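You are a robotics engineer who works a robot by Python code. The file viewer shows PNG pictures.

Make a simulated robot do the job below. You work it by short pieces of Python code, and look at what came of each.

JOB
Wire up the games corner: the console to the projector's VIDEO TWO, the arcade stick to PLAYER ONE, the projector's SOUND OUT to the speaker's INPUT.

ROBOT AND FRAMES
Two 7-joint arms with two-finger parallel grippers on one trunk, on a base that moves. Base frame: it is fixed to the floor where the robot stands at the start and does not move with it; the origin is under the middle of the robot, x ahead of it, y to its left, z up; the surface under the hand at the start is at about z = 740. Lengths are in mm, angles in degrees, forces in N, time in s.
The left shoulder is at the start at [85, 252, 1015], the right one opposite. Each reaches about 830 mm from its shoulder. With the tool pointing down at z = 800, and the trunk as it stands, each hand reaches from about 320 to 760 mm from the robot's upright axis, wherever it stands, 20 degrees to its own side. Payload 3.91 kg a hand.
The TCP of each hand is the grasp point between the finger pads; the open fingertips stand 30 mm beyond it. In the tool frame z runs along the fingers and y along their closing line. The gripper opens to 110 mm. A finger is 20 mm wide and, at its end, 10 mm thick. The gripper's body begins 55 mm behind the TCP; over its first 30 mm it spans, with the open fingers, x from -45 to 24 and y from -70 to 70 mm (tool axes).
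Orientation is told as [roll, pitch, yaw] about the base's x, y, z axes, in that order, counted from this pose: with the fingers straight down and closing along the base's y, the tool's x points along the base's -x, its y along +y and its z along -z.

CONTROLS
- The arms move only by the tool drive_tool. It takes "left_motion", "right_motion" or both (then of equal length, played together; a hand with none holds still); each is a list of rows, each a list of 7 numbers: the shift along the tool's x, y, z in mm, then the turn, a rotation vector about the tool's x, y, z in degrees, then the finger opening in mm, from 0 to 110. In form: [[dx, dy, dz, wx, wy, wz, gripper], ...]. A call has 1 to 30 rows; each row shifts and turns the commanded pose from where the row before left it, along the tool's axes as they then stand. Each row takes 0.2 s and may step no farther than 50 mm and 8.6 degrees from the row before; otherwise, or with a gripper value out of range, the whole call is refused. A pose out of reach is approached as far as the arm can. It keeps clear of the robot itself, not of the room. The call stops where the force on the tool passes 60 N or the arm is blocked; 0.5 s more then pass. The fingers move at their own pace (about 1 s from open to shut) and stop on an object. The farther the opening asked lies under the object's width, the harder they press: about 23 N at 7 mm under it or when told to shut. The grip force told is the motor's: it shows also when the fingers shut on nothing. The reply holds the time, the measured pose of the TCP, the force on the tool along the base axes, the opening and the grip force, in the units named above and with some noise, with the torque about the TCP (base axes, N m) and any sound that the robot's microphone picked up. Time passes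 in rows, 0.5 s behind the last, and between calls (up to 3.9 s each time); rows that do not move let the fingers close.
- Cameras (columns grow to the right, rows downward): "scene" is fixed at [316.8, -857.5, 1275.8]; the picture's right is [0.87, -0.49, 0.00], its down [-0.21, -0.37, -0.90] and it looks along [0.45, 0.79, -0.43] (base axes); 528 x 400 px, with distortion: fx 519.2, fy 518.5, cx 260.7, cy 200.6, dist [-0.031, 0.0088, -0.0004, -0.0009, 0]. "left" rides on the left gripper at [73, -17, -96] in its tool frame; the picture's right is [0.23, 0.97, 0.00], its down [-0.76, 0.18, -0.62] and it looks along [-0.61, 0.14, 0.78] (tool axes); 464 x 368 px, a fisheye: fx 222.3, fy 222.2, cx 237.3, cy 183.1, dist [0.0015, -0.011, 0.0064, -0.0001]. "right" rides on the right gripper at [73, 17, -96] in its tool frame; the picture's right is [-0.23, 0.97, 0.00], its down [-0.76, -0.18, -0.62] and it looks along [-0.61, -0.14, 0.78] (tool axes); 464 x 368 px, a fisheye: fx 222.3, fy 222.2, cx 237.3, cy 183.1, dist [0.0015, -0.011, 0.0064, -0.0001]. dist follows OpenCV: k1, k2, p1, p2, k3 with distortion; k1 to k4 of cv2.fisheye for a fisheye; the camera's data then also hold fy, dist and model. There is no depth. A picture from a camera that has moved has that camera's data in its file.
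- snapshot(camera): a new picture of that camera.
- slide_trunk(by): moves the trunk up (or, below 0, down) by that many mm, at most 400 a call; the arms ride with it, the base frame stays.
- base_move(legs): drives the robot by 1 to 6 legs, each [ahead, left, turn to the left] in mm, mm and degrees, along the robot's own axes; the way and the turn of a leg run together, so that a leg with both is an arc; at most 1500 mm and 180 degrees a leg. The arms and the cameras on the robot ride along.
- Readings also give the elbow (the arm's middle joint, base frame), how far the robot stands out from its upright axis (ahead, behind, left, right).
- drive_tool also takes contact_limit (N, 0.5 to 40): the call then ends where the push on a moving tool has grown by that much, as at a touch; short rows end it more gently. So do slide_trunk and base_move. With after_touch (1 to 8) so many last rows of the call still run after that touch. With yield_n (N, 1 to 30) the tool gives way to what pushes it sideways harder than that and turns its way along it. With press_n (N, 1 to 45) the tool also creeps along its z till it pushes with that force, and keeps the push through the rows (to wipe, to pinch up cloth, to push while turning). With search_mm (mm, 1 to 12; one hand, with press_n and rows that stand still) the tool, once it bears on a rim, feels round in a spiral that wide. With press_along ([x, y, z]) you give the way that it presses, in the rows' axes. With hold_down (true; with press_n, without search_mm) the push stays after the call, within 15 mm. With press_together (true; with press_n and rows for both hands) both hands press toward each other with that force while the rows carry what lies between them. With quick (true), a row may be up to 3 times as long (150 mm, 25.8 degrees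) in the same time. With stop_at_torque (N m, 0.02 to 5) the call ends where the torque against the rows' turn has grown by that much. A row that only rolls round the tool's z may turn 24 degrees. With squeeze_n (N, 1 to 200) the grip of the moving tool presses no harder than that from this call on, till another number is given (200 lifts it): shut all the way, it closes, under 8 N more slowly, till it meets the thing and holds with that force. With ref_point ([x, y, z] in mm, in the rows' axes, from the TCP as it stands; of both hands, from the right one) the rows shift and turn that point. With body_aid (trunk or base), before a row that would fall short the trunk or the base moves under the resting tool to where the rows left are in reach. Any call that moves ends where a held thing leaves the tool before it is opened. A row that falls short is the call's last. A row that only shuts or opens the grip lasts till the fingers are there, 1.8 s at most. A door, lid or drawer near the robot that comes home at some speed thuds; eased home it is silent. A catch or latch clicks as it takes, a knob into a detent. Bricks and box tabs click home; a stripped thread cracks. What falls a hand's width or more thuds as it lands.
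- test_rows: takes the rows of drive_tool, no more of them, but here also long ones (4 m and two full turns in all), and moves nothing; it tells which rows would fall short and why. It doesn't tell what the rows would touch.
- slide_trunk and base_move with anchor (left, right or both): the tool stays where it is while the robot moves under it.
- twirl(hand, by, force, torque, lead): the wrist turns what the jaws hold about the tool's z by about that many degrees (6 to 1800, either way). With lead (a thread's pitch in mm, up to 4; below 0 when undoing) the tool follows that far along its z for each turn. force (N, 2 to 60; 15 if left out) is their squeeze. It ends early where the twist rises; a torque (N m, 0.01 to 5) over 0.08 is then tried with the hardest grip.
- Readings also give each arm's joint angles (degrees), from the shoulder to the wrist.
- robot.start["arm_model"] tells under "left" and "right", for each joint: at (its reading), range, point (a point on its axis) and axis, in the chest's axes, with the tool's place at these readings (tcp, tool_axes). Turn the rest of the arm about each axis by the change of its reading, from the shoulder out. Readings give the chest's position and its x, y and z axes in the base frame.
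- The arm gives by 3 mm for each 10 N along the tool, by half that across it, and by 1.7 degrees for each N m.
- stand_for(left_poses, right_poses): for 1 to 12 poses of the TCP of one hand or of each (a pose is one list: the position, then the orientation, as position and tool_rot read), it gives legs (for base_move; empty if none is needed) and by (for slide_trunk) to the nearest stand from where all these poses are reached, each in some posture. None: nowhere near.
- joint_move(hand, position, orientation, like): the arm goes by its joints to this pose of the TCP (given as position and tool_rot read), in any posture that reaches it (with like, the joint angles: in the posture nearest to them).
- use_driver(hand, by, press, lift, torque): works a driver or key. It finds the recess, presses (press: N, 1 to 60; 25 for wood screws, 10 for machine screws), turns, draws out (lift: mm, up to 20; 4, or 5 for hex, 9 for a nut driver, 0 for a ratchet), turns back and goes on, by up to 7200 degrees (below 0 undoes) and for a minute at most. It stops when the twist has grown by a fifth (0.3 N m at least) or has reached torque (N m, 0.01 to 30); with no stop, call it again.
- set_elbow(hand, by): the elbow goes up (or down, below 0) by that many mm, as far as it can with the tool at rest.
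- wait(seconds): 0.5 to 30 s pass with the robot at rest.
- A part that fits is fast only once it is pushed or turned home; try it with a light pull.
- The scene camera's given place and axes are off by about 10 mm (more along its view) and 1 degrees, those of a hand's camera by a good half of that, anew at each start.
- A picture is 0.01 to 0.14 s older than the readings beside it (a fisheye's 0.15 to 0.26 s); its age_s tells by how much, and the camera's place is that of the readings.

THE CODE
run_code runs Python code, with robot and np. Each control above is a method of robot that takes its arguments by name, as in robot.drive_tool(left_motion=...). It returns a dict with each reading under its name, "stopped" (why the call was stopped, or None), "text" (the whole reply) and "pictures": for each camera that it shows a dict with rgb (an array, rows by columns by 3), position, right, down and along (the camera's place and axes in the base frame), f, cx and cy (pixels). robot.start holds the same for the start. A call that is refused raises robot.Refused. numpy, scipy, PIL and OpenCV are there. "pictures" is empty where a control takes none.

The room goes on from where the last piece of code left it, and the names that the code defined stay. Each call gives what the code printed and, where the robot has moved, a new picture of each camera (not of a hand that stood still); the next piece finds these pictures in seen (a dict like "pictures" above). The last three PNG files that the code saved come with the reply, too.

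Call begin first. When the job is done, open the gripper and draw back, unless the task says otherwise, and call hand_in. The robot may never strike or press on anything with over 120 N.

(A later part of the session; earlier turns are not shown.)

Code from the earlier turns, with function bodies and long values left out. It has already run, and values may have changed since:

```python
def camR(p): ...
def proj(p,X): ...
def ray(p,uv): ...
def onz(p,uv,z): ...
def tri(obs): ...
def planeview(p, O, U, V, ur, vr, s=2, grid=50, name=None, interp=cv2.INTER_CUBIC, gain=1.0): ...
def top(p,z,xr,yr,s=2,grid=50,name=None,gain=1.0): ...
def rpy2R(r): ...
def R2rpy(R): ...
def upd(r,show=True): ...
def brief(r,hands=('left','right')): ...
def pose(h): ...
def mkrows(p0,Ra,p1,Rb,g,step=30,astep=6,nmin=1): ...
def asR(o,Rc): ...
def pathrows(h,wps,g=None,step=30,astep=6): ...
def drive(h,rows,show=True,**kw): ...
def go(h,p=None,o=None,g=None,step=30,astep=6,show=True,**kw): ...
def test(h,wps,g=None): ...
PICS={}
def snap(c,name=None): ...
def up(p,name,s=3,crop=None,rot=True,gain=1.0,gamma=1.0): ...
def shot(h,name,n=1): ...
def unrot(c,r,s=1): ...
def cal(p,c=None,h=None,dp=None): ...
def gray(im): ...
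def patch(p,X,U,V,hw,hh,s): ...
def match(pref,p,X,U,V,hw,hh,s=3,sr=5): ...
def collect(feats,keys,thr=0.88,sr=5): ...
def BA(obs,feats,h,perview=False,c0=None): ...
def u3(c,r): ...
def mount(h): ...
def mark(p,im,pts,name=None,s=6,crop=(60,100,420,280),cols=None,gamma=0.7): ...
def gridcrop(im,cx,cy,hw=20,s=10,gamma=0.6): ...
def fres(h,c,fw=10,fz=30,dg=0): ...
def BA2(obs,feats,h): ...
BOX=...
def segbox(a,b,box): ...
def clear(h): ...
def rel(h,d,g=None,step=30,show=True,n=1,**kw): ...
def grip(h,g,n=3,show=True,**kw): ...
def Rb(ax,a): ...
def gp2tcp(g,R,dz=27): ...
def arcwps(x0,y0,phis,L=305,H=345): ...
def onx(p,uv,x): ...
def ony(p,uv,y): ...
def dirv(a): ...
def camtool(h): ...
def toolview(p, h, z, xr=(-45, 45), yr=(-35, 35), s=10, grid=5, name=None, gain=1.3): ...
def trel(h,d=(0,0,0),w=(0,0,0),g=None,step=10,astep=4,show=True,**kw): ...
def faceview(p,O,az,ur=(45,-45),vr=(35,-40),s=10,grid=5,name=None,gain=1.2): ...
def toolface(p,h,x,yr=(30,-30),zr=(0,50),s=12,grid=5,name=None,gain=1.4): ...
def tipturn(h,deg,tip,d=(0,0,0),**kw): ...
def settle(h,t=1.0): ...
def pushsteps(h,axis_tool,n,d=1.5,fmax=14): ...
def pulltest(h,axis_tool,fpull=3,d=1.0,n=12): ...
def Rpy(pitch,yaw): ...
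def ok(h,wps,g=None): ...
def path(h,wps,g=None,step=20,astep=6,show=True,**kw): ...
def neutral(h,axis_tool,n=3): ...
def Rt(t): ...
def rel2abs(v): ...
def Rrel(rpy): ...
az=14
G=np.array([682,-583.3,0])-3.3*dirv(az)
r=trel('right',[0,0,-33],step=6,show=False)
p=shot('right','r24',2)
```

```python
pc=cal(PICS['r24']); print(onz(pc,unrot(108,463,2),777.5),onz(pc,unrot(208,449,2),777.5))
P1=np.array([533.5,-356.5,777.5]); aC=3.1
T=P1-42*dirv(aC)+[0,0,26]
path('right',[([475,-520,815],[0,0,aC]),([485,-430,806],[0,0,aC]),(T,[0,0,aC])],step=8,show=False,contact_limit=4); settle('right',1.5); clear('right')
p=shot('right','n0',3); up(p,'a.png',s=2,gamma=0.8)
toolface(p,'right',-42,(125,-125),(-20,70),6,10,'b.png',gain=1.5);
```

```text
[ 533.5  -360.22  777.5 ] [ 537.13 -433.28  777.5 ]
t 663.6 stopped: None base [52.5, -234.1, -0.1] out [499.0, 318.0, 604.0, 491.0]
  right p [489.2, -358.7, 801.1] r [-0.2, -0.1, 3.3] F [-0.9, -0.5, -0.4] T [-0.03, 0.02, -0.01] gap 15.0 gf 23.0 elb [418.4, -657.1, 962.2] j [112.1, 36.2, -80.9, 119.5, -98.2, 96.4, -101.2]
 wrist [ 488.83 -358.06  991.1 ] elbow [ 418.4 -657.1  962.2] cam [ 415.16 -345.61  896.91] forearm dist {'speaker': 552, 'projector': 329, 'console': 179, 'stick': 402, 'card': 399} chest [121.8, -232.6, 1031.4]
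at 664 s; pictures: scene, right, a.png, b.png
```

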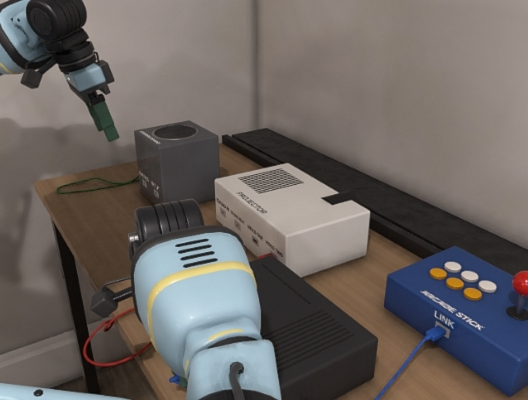

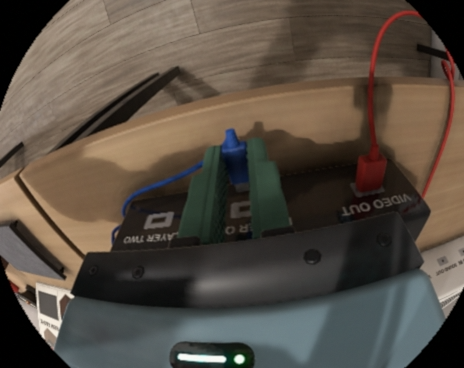

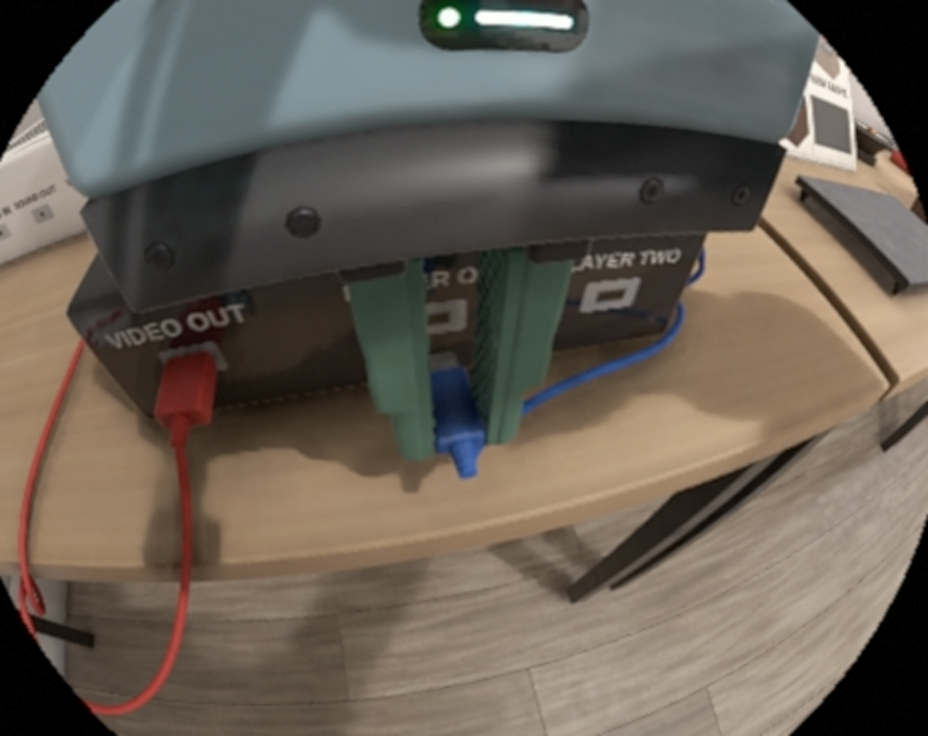

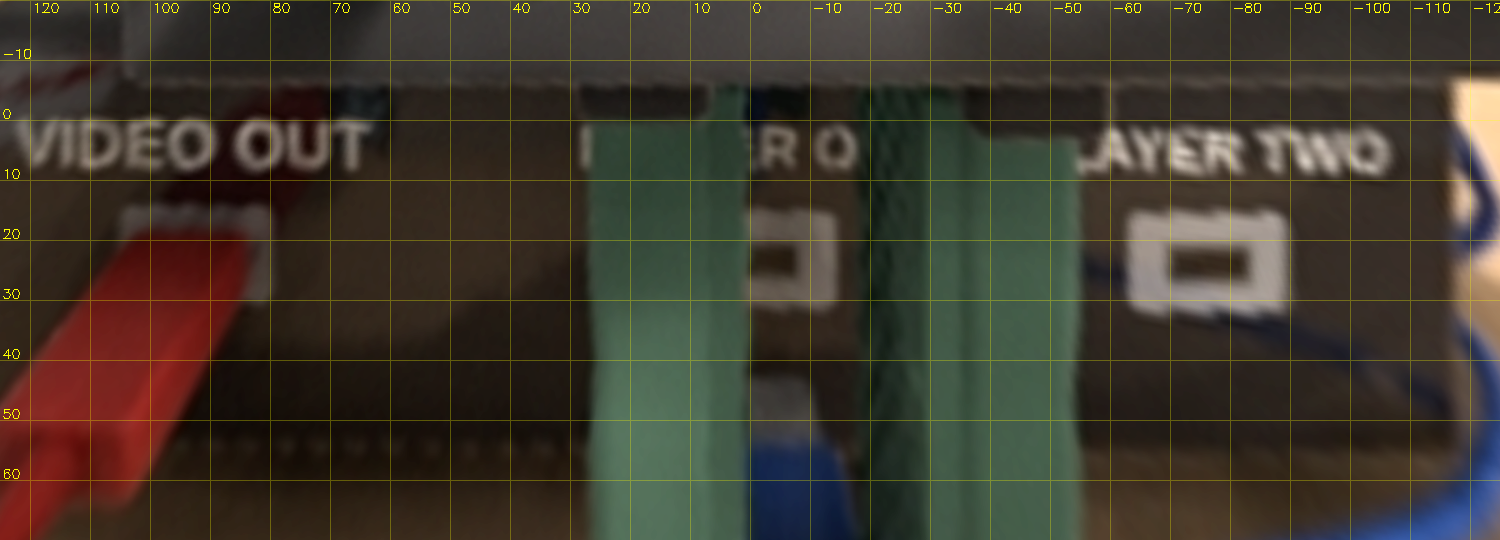

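```python
tipturn('right',0.5,[-25.7,0,26],[-12,-1.7,-1.3],step=3,show=False); settle('right',1.0)
p=shot('right','n1',3)
toolface(p,'right',-31.4,(125,-125),(-20,70),6,10,'b.png',gain=1.5)
r=trel('right',[-8,0,0],step=0.5,contact_limit=3); settle('right',0.7)
p=shot('right','n2',3)
a=toolface(p,'right',-26.2,(15,-20),(10,40),20,2.5,name='a.png',gain=2.2)
```

```text
t 665.9 stopped: None base [52.5, -234.1, -0.1] out [499.0, 318.0, 604.0, 489.0]
  right p [502.2, -359.4, 803.3] r [-0.1, -0.1, 2.8] F [-0.8, 0.6, -0.1] T [-0.03, 0.02, 0.04] gap 15.0 gf 23.2 elb [420.4, -653.2, 963.1] j [112.4, 35.8, -80.6, 117.0, -98.0, 96.4, -102.8]
t 668.3 stopped: stopped in row 9 (right hand): the force on the tool changed by as much as was asked; the commanded pose now lies on the row's line, as far along as the tool got base [52.5, -234.1, -0.1] out [499.0, 318.0, 604.0, 488.0]
  right p [505.7, -358.6, 804.5] r [-0.1, -0.1, 2.8] F [-0.1, -0.8, 0.7] T [0.01, -0.03, 0.01] gap 15.0 gf 23.4 elb [421.5, -651.5, 965.2] j [112.5, 35.6, -80.6, 116.2, -98.1, 96.4, -103.3]
  >> right joints allow a turn about the tool's z of: [280.0, -70.0]
  >> stopped in row 9 (right hand): the force on the tool changed by as much as was asked; the commanded pose now lies on the row's line, as far along as the tool got
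t 669.0 stopped: None base [52.5, -234.1, -0.1] out [499.0, 318.0, 604.0, 488.0]
  right p [505.6, -358.5, 804.5] r [-0.1, -0.1, 2.8] F [0.2, -0.7, 1.1] T [0.03, -0.03, -0.03] gap 15.0 gf 22.6 elb [421.5, -651.5, 965.2] j [112.5, 35.6, -80.6, 116.2, -98.1, 96.4, -103.3]
at 669 s; pictures: scene, right, b.png, a.png
```

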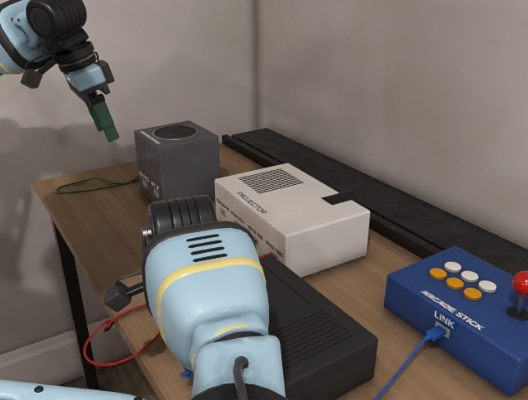

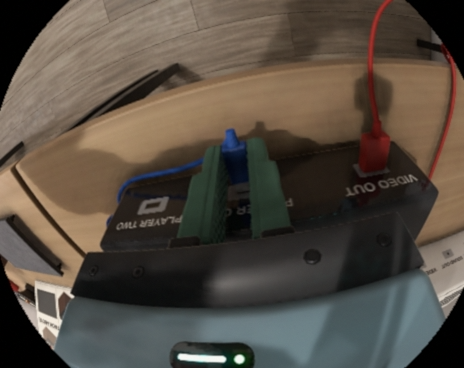

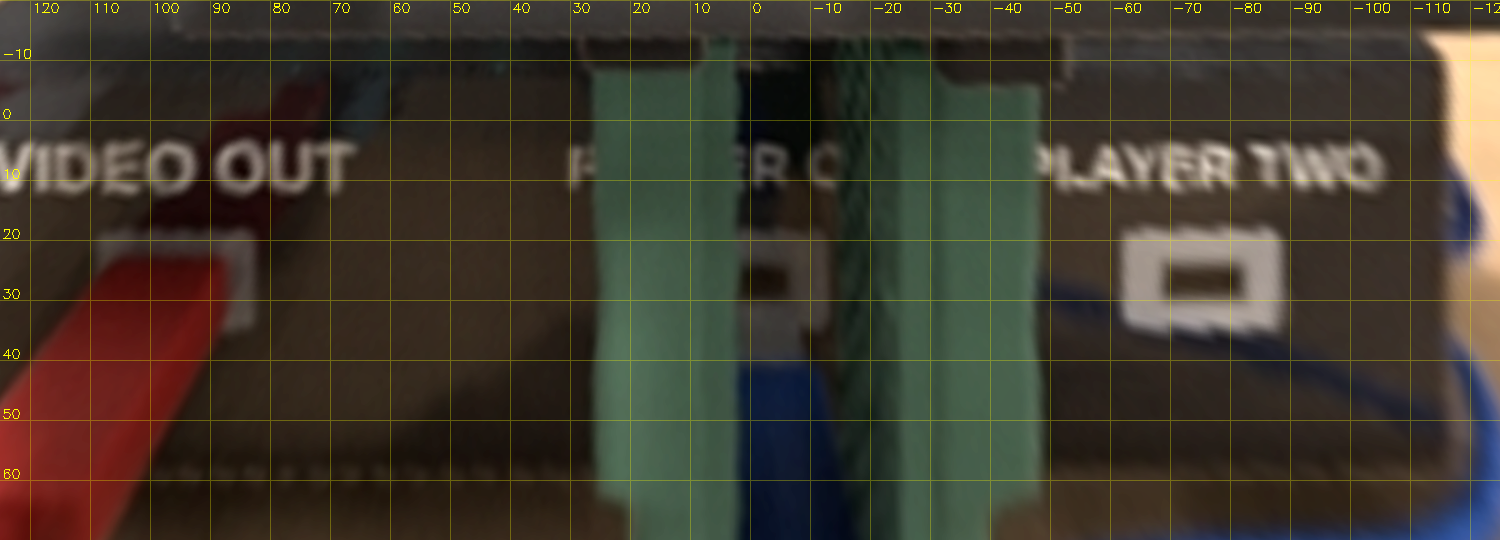

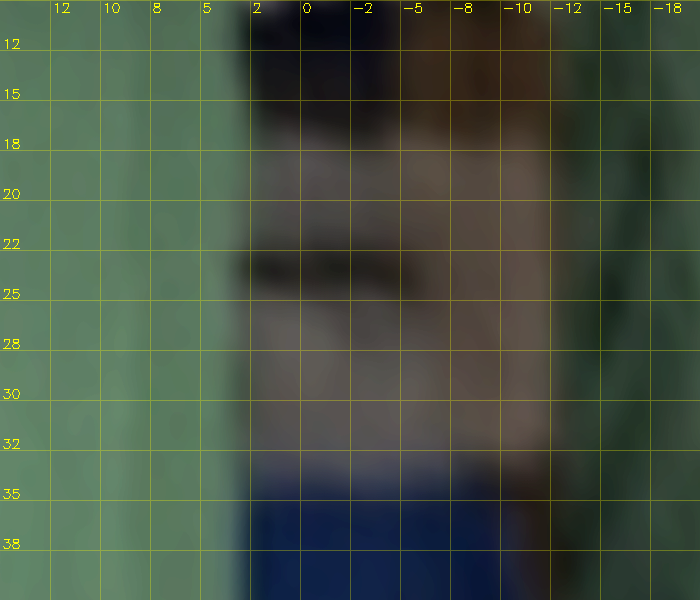

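```python
import inspect
print(pose('right'))
r=pushsteps('right',[-1,0,0],14,1.2,13)
print(pose('right'))
```

```text
(array([ 505.6, -358.5,  804.5]), array([[-1.  , -0.05,  0.  ],
       [-0.05,  1.  , -0.  ],
       [-0.  , -0.  , -1.  ]]))
0 trav 0.6 Fax -0.0 F [0.  0.4 0.1] T [0.02, -0.02, 0.02] gap 15.0 []
1 trav 1.8 Fax 2.1 F [-2.1  0.3 -0.1] T [0.0, 0.04, 0.0] gap 15.0 []
2 trav 2.3 Fax 2.8 F [-2.8 -0.8  0.5] T [-0.03, 0.08, -0.04] gap 15.0 []
3 trav 4.4 Fax 4.5 F [-4.5  0.6 -0.3] T [-0.01, 0.11, -0.05] gap 15.0 []
4 trav 4.7 Fax 5.6 F [-5.6 -0.2  1. ] T [0.01, 0.16, -0.01] gap 15.0 []
5 trav 4.4 Fax 7.1 F [-7.  -2.   0.3] T [0.0, 0.16, -0.04] gap 15.0 []
6 trav 4.8 Fax 8.5 F [-8.4 -3.   0.8] T [-0.01, 0.16, -0.03] gap 15.0 []
7 trav 6.1 Fax 11.9 F [-11.9  -0.2   2.6] T [-0.03, 0.22, -0.02] gap 15.0 []
8 trav 8.3 Fax 8.6 F [-8.6 -0.7  0.7] T [0.04, 0.21, -0.01] gap 15.0 []
9 trav 8.6 Fax 9.4 F [-9.4 -0.6  1.1] T [-0.04, 0.21, -0.05] gap 15.0 ['heard: snap']
10 trav 9.5 Fax 9.6 F [-9.6 -0.7  0.7] T [-0.04, 0.21, 0.0] gap 15.0 []
11 trav 9.6 Fax 11.8 F [-11.8  -0.9   1. ] T [-0.03, 0.29, -0.03] gap 15.0 []
12 trav 9.7 Fax 16.1 F [-16.   -2.6   1.5] T [-0.02, 0.36, -0.01] gap 15.0 []
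(array([ 515.3, -357.9,  802.6]), array([[-1.  , -0.05, -0.01],
       [-0.05,  1.  , -0.  ],
       [ 0.01, -0.  , -1.  ]]))
at 683 s; pictures: scene, right
```

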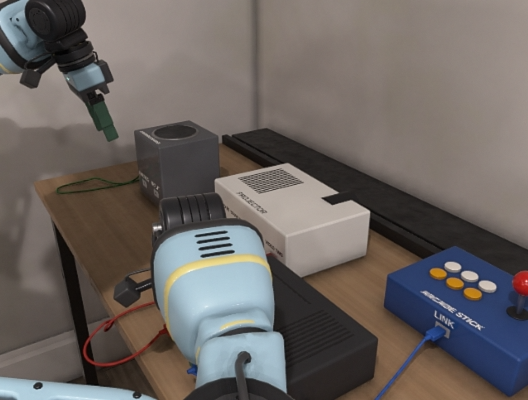

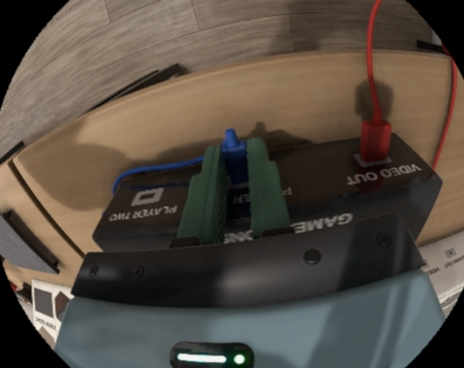

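```python
r=pulltest('right',[-1,0,0],2.5,1.2,10)
neutral('right',[-1,0,0])
print(pose('right'))
```

```text
0 trav -0.1 Fax 11.6 F [-11.5  -0.7   2.9] []
1 trav -0.1 Fax 10.4 F [-10.3  -1.7   3.5] []
2 trav -0.2 Fax 6.5 F [-6.5 -0.6  0. ] []
3 trav -0.3 Fax 2.6 F [-2.7  1.3 -0.4] []
4 trav -0.3 Fax 0.0 F [ 0.  -0.3 -0.1] []
5 trav -0.4 Fax -3.6 F [ 3.5  0.9 -0.7] []
axial -2.336214929149991
(array([ 515. , -358. ,  802.3]), array([[-1.  , -0.05, -0.  ],
       [-0.05,  1.  , -0.  ],
       [ 0.  , -0.  , -1.  ]]))
at 693 s; pictures: scene
```

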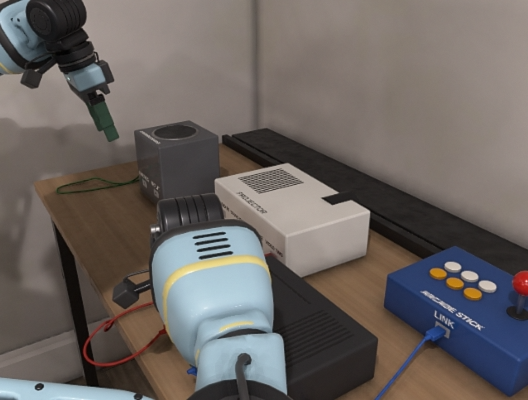

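```python
grip('right',32,3)
r=trel('right',[4,0,-50])
settle('right',1.0)
p=shot('right','p1_seat',1)
try:
    up(PICS['p1_seat'],'p1_seat_up.png',3)
except Exception as e:
    print(e)
print(pose('right'))
```

```text
t 694.1 stopped: None base [52.5, -234.1, -0.1] out [507.0, 318.0, 604.0, 485.0]
  right p [514.9, -358.0, 802.3] r [-0.1, 0.1, 2.8] F [-0.3, 0.8, -0.5] T [0.0, 0.02, 0.0] gap 32.1 gf 0.1 elb [421.5, -649.2, 960.8] j [112.6, 35.0, -80.4, 114.1, -98.1, 96.4, -104.9]
  >> right joints allow a turn about the tool's z of: [280.0, -60.0]
t 695.7 stopped: None base [52.5, -234.1, -0.1] out [503.0, 318.0, 604.0, 486.0]
  right p [512.6, -358.7, 854.7] r [-0.1, 0.0, 2.8] F [-0.2, 1.3, -0.9] T [-0.02, 0.0, 0.02] gap 32.1 gf 0.0 elb [428.7, -649.7, 988.1] j [117.0, 34.7, -76.6, 115.1, -92.1, 100.8, -103.4]
  >> right joints allow a turn about the tool's z of: [270.0, -60.0]
t 696.7 stopped: None base [52.5, -234.1, -0.1] out [503.0, 318.0, 604.0, 486.0]
  right p [512.5, -358.6, 854.4] r [-0.1, 0.1, 2.8] F [0.7, 0.0, -0.1] T [0.01, 0.0, 0.0] gap 32.1 gf 0.1 elb [428.5, -651.2, 986.0] j [116.9, 34.7, -76.6, 115.0, -92.1, 100.8, -103.4]
(array([ 512.5, -358.6,  854.4]), array([[-1.  , -0.05, -0.  ],
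       [-0.05,  1.  , -0.  ],
       [ 0.  , -0.  , -1.  ]]))
at 697 s; pictures: scene, right, p1_seat_up.png
```

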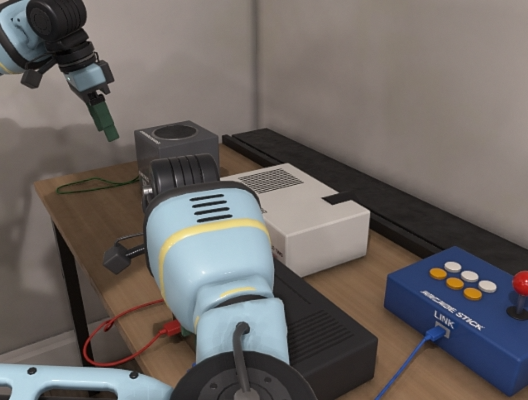

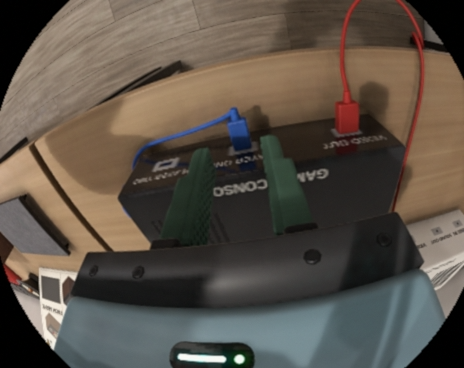

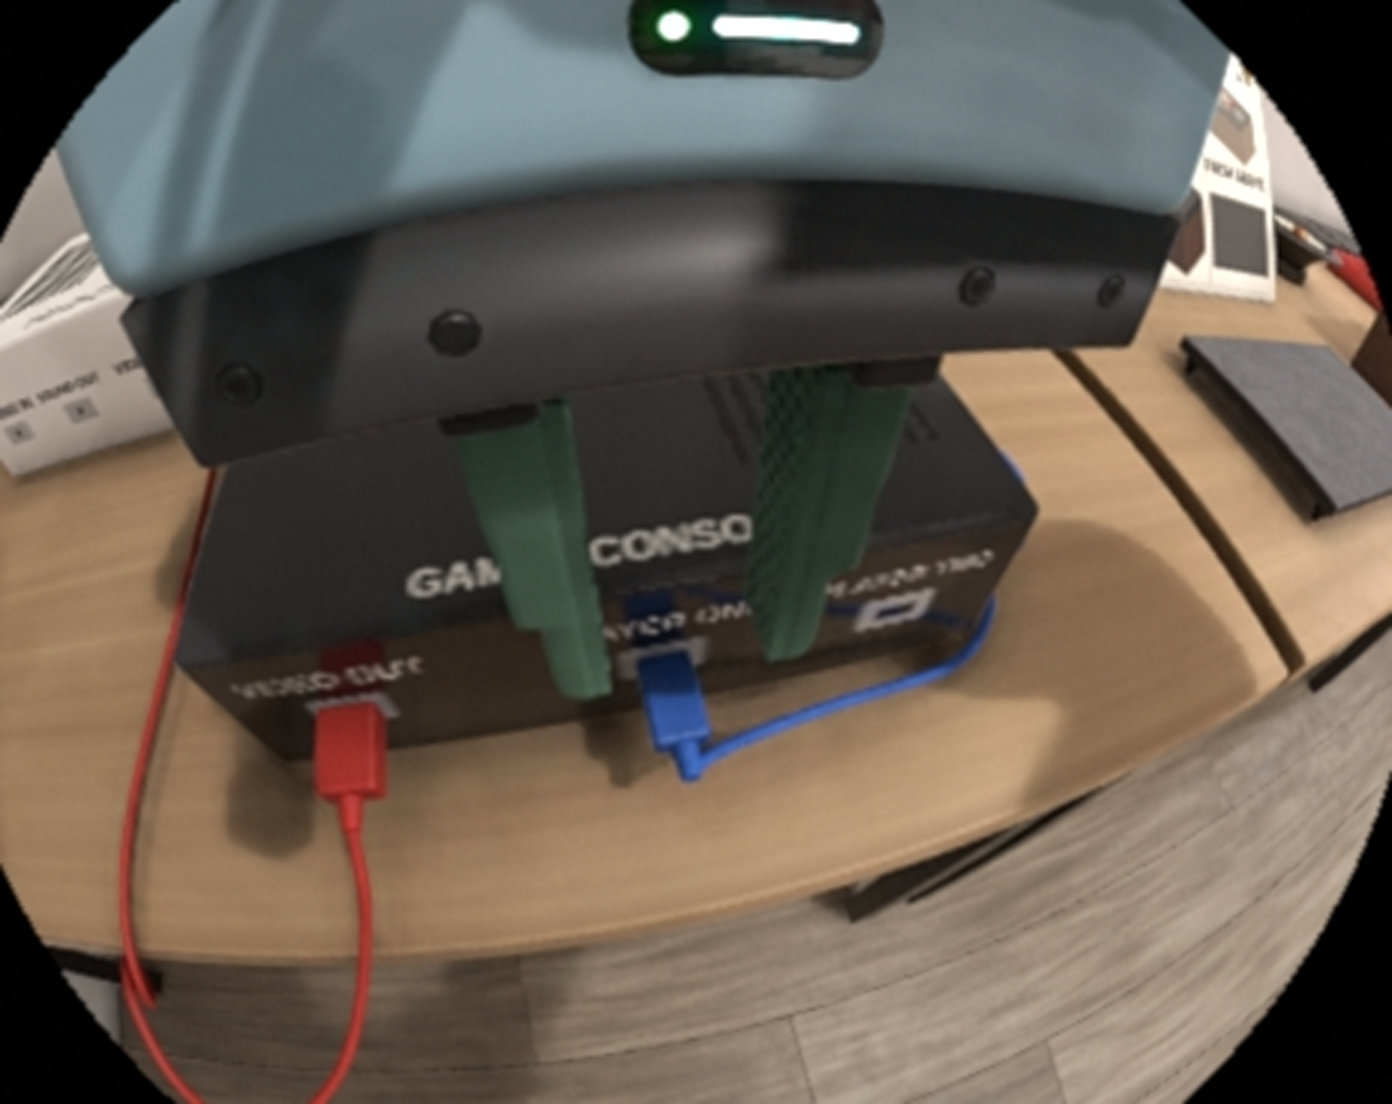

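```python
print(BOX)
wps=[([512,-358,980],[0,0,3]),([640,-200,960],[0,0,3])]
print(ok('right',wps))
print(pose('left'))
```

```text
{'speaker': ([645, 165, 742], [797, 322, 912]), 'projector': ([742, -210, 742], [935, 80, 843]), 'console': ([526, -486, 742], [741, -205, 813]), 'stick': ([850, -610, 742], [1010, -350, 815]), 'card': ([825, -900, 742], [950, -672, 1000])}
True
(array([ 525.5,   68.5, 1009.1]), array([[-0.97, -0.  ,  0.26],
       [-0.  ,  1.  ,  0.  ],
       [-0.26,  0.  , -0.97]]))
at 697 s; pictures: scene
```

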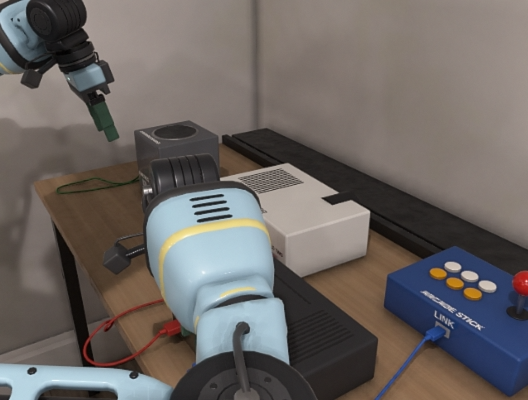

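```python
r=path('right',wps,g=70,step=25)
settle('right',1.0); clear('right')
p=shot('right','v2_seat',2)
up(p,'v2_seat_up.png',3)
```

```text
t 700.2 stopped: None base [52.5, -234.1, -0.1] out [635.0, 319.0, 603.0, 308.0]
  right p [638.8, -200.8, 958.9] r [0.4, -0.1, 2.7] F [0.4, 0.0, 0.4] T [-0.01, 0.02, -0.02] gap 70.0 gf 0.0 elb [464.9, -449.8, 1087.3] j [136.8, -1.1, -84.4, 57.8, -82.6, 100.5, -122.6]
  >> right joints allow a turn about the tool's z of: [300.0, -50.0]
t 701.2 stopped: None base [52.5, -234.1, -0.1] out [635.0, 319.0, 604.0, 308.0]
  right p [638.5, -200.9, 959.0] r [0.4, -0.2, 2.7] F [-0.8, -0.5, -0.3] T [0.0, 0.01, -0.02] gap 70.0 gf 0.0 elb [464.9, -449.8, 1087.3] j [136.8, -0.9, -84.4, 58.1, -82.6, 100.4, -122.4]
 wrist [ 637.9  -202.26 1148.99] elbow [ 464.9 -449.8 1087.3] cam [ 564.48 -188.04 1054.86] forearm dist {'speaker': 437, 'projector': 323, 'console': 281, 'stick': 417, 'card': 432} chest [122.8, -232.2, 1026.7]
at 701 s; pictures: scene, right, v2_seat_up.png
```

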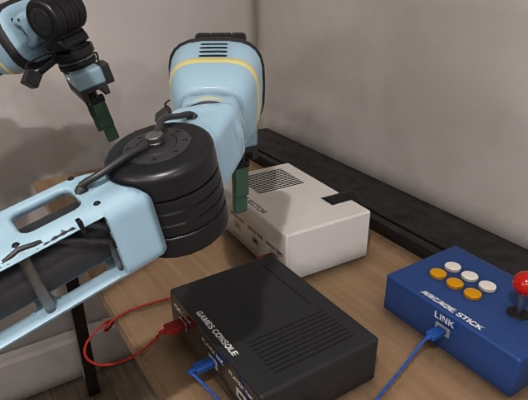

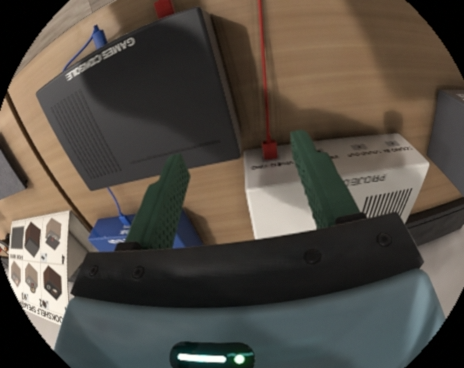

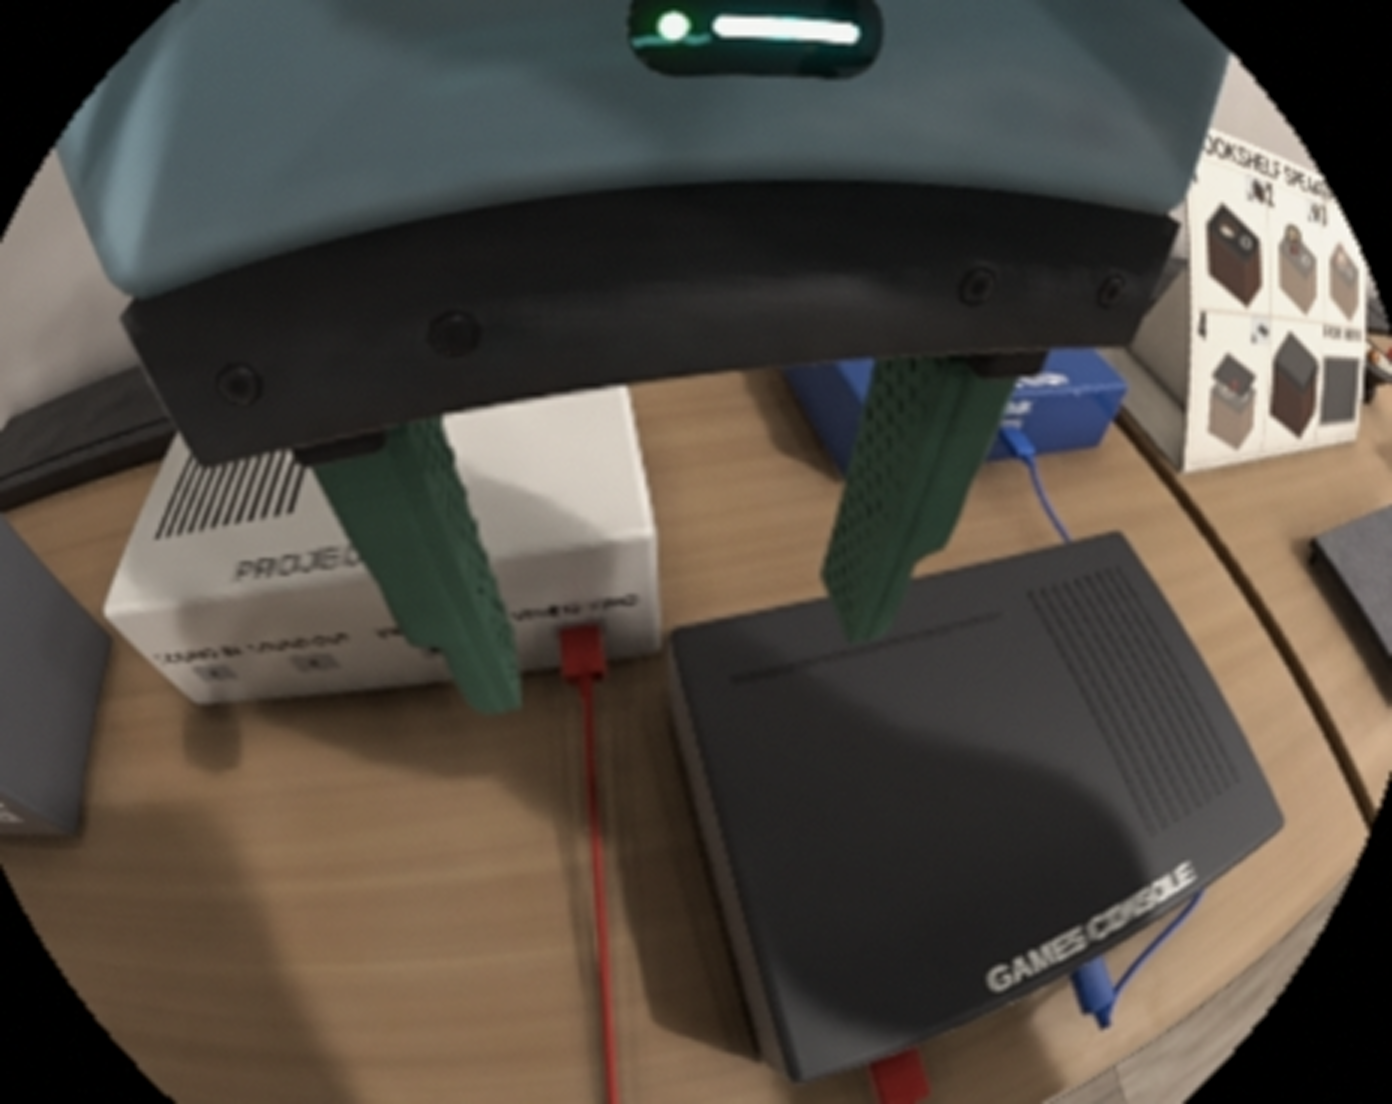

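```python
p=cal(PICS['v2_seat'])
top(p,811,(480,800),(-520,-120),s=3,grid=50,name='top_console.png',gain=1.6)
for nm,uv in dict(FL=(795,1080),BL=(672,633),BR=(1119,535),FR=(1283,823)).items():
    print(nm,onz(p,unrot(uv[0],uv[1],3),811))
for nm,uv in dict(FL=(105,612),FR=(655,535)).items():
    print('proj',nm,onz(p,unrot(uv[0],uv[1],3),841))
```

```text
FL [ 529.07 -219.52  811.  ]
BL [ 713.4 -210.3  811. ]
BR [ 725.68 -466.58  811.  ]
FR [ 541.87 -476.49  811.  ]
proj FL [744.78  75.13 841.  ]
proj FR [ 743.32 -208.47  841.  ]
at 701 s; pictures: top_console.png
```

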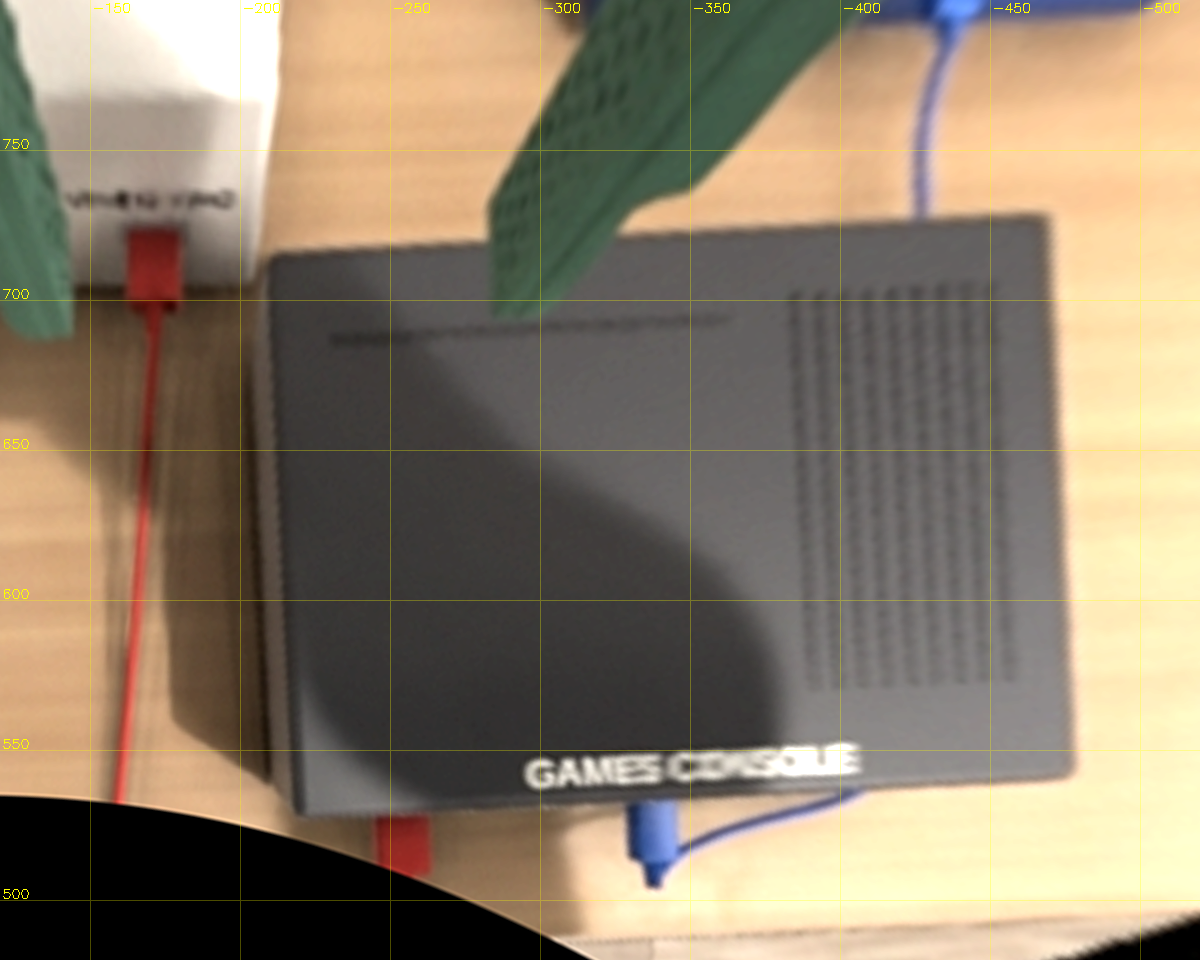

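```python
r=path('right',[([520,-430,1010],[0,-15,0])],g=60,step=25)
r=robot.base_move(legs=[[0,134,0]]); upd(r)
clear('left'); clear('right')
```

```text
t 703.8 stopped: None base [52.5, -234.2, -0.1] out [499.0, 318.0, 604.0, 545.0]
  right p [521.0, -429.9, 1010.9] r [0.0, -14.8, 0.4] F [0.0, 0.6, -0.1] T [0.02, 0.0, -0.01] gap 60.0 gf 0.0 elb [372.0, -708.4, 1104.5] j [142.3, 47.0, -77.8, 118.1, -81.5, 101.6, -108.0]
  >> right joints allow a turn about the tool's z of: [280.0, -60.0]
t 705.7 stopped: None base [54.8, -100.8, 0.1] out [499.0, 318.0, 603.0, 545.0]
  left p [525.3, 199.9, 1010.1] r [0.1, -15.1, 0.2] F [0.1, 0.5, -0.6] T [0.02, 0.0, 0.02] gap 59.9 gf 0.0 elb [315.3, 433.2, 1069.4] j [137.0, 61.6, -71.7, 117.7, 96.3, -104.7, 56.9]
  right p [521.1, -299.4, 1010.5] r [-0.2, -15.2, 0.4] F [-0.8, -0.8, 0.4] T [0.01, -0.02, 0.01] gap 60.0 gf 0.1 elb [374.2, -575.1, 1100.4] j [142.4, 46.9, -77.9, 118.3, -81.8, 101.6, -107.9]
 wrist [ 475.81  199.4  1193.54] elbow [ 315.3  433.2 1069.4] cam [ 429.88  182.4  1083.74] forearm dist {'speaker': 326, 'projector': 456, 'console': 558, 'stick': 765, 'card': 959} chest [120.8, -101.1, 1030.6]
 wrist [ 471.28 -299.08 1193.85] elbow [ 374.2 -575.1 1100.4] cam [ 425.38 -282.73 1083.94] forearm dist {'speaker': 570, 'projector': 452, 'console': 335, 'stick': 537, 'card': 471} chest [120.8, -101.1, 1030.6]
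at 706 s; pictures: scene, right, left
```

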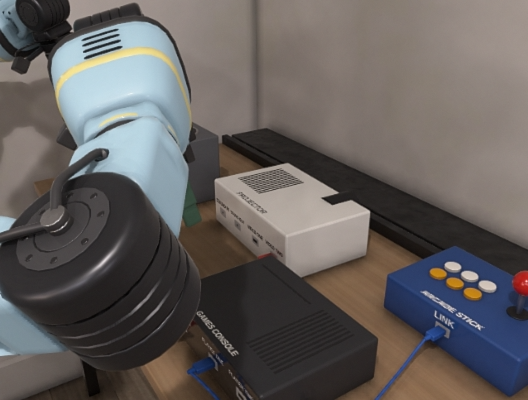

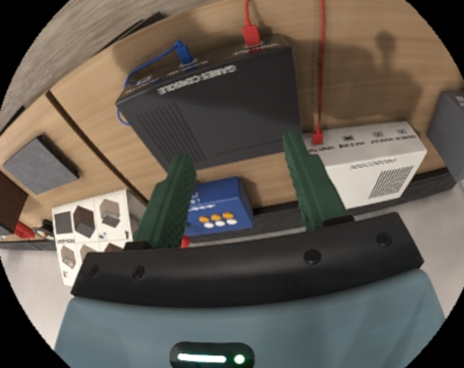

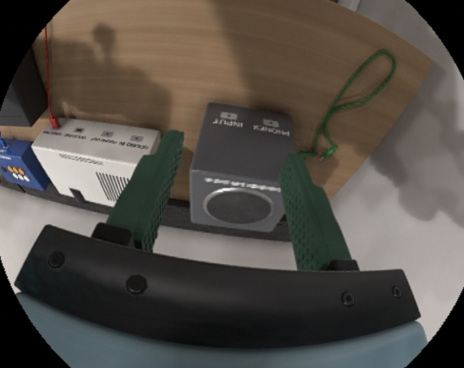

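```python
wps=[([520,390,930],[0,-10,0])]
print(ok('left',wps))
r=path('left',wps,g=90,step=25)
settle('left',1.0); clear('left')
p=shot('left','g_a',2)
up(p,'g_a_up.png',3,gamma=0.8)
top(cal(p),744,(420,820),(150,560),s=3,grid=50,name='g_a_top.png',gain=1.7)
```

```text
True
t 708.2 stopped: None base [54.8, -100.3, 0.1] out [499.0, 318.0, 644.0, 544.0]
  left p [518.7, 391.0, 928.4] r [-0.2, -10.0, 0.0] F [-0.6, 0.5, -0.2] T [0.01, -0.01, 0.02] gap 89.7 gf 0.1 elb [202.8, 478.6, 1026.9] j [123.8, 83.5, -72.0, 106.2, 90.9, -97.2, 22.6]
  >> left joints allow a turn about the tool's z of: [190.0, -150.0]
t 709.2 stopped: None base [54.8, -100.3, 0.1] out [499.0, 318.0, 644.0, 544.0]
  left p [518.8, 390.7, 928.6] r [-0.2, -10.0, 0.0] F [-0.6, -0.4, -0.2] T [-0.02, 0.0, 0.0] gap 89.7 gf 0.0 elb [203.3, 480.3, 1025.0] j [123.8, 83.4, -72.0, 106.2, 90.9, -97.2, 22.6]
 wrist [ 485.81  391.36 1115.71] elbow [ 203.3  480.3 1025. ] cam [ 430.23  374.04 1010.52] forearm dist {'speaker': 268, 'projector': 487, 'console': 670, 'stick': 879, 'card': 1122} chest [123.3, -98.6, 1030.0]
at 709 s; pictures: scene, left, g_a_up.png, g_a_top.png
```

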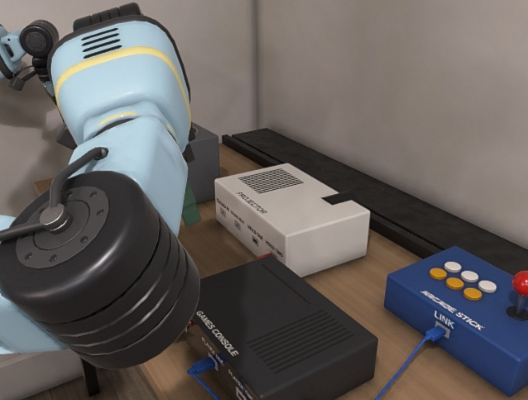

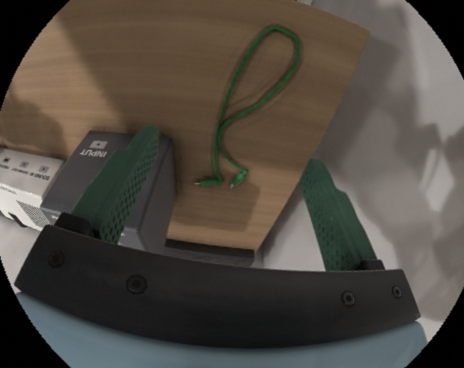

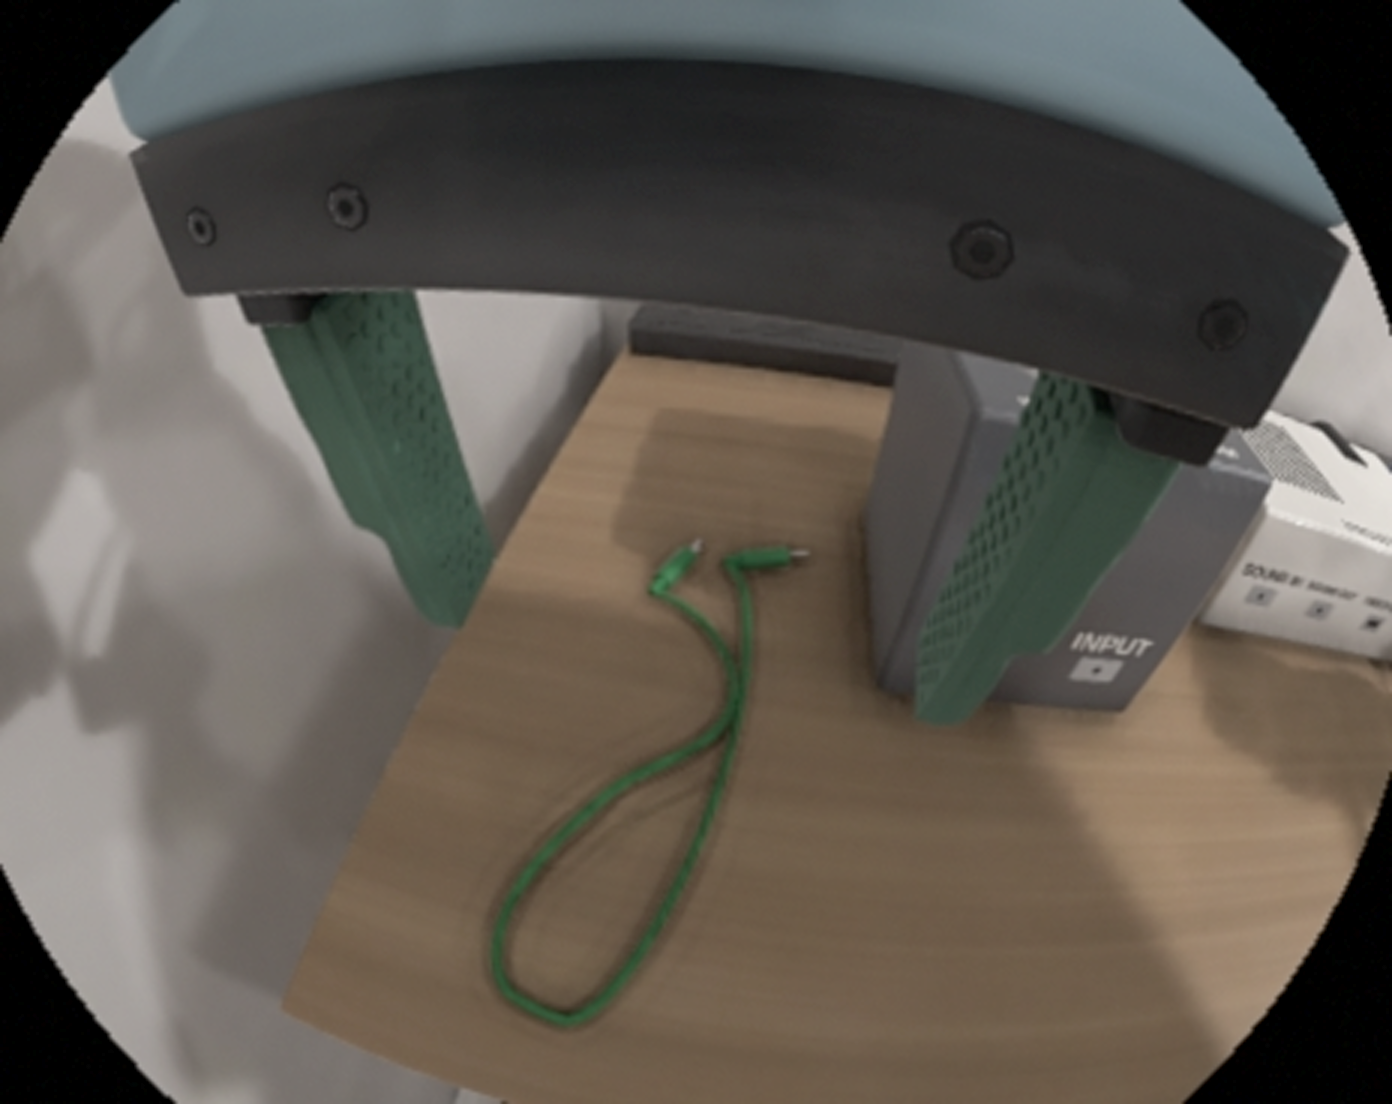

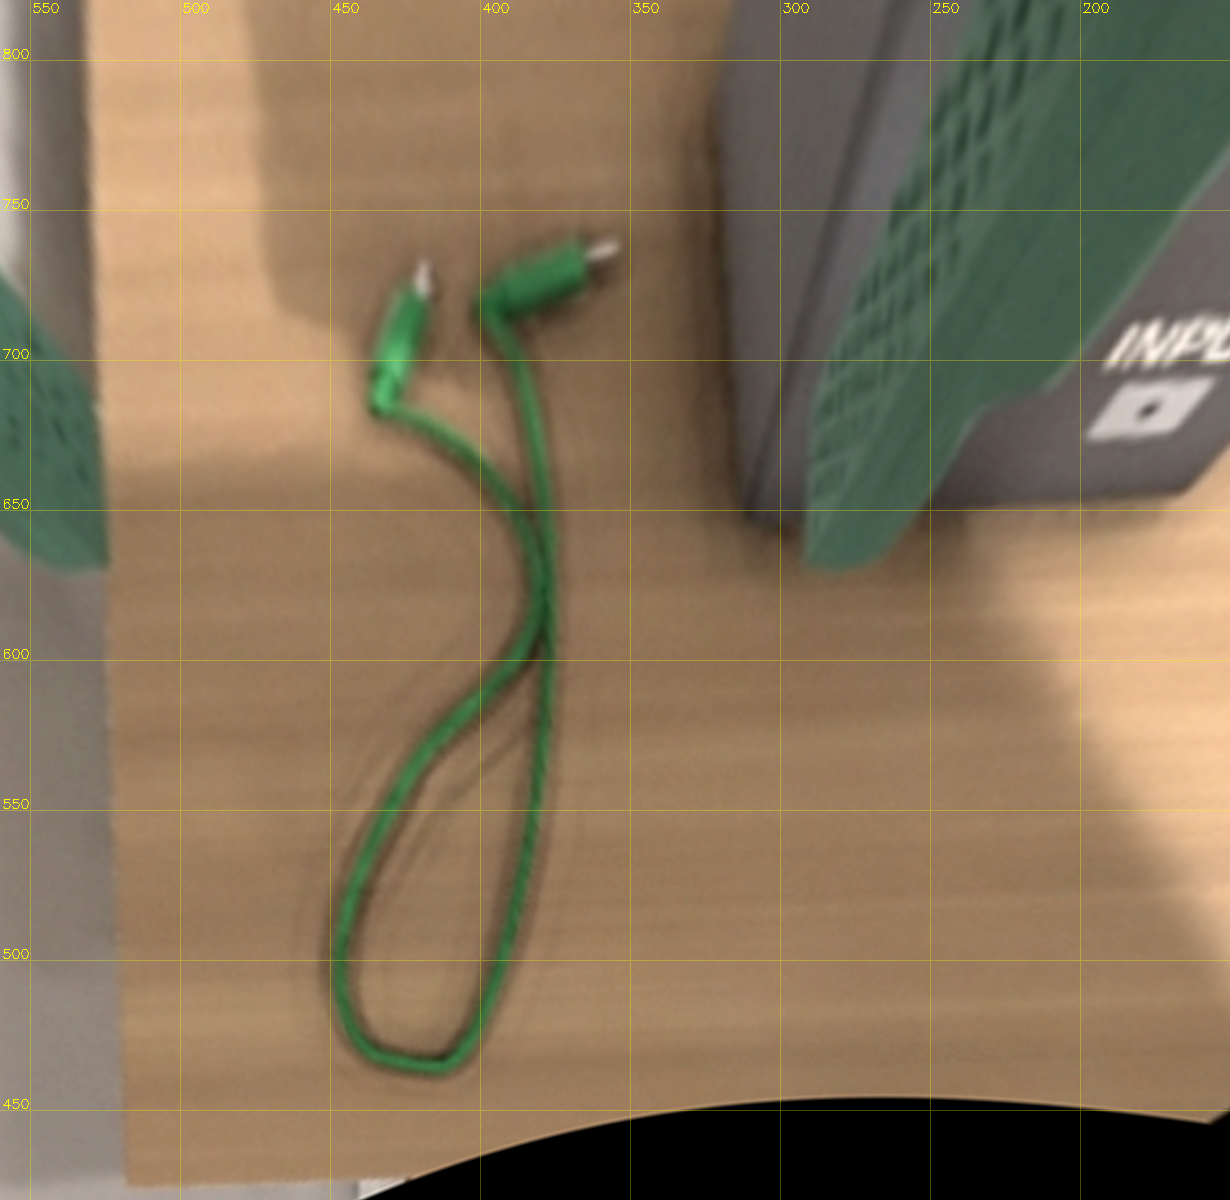

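```python
R=Rpy(-30,-18)
G=np.array([706,426,745.])
tcp=G-dirv(-18)*10; tcp[2]=771
print(tcp)
h1=tcp-R[:,2]*90
h2=tcp-R[:,2]*40
print(h1,h2)
print(ok('left',[(h1,R),(h2,R),(tcp,R)]))
r=path('left',[(h1,R)],g=40,step=20)
settle('left',1.0); clear('left')
p=shot('left','gB_1',2)
up(p,'gB_1_up.png',3,gamma=0.8)
top(cal(p),745,(660,770),(340,470),s=8,grid=10,name='gB_1_top.png',gain=1.7)
```

```text
[696.49 429.09 771.  ]
[653.69 443.   848.94] [677.47 435.27 805.64]
True
t 711.6 stopped: None base [54.8, -100.3, 0.1] out [632.0, 319.0, 643.0, 544.0]
  left p [654.6, 443.0, 850.2] r [0.0, -29.6, -18.0] F [-0.2, 0.5, -0.1] T [0.03, 0.0, 0.03] gap 39.8 gf 0.1 elb [256.0, 468.0, 1008.1] j [118.0, 74.2, -81.2, 78.5, 95.4, -63.2, -15.6]
  >> left joints allow a turn about the tool's z of: [150.0, -180.0]
t 712.6 stopped: None base [54.8, -100.3, 0.1] out [632.0, 319.0, 643.0, 544.0]
  left p [654.6, 442.9, 850.0] r [0.0, -29.5, -18.0] F [-0.1, -0.3, -1.0] T [-0.04, 0.03, -0.01] gap 39.8 gf 0.1 elb [256.0, 468.0, 1008.1] j [118.0, 74.2, -81.2, 78.6, 95.3, -63.1, -15.5]
 wrist [ 565.62  471.81 1015.37] elbow [ 256.   468.  1008.1] cam [543.96 460.97 897.61] forearm dist {'speaker': 199, 'projector': 463, 'console': 706, 'stick': 892, 'card': 1173} chest [122.8, -99.1, 1028.6]
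at 713 s; pictures: scene, left, gB_1_up.png, gB_1_top.png
```

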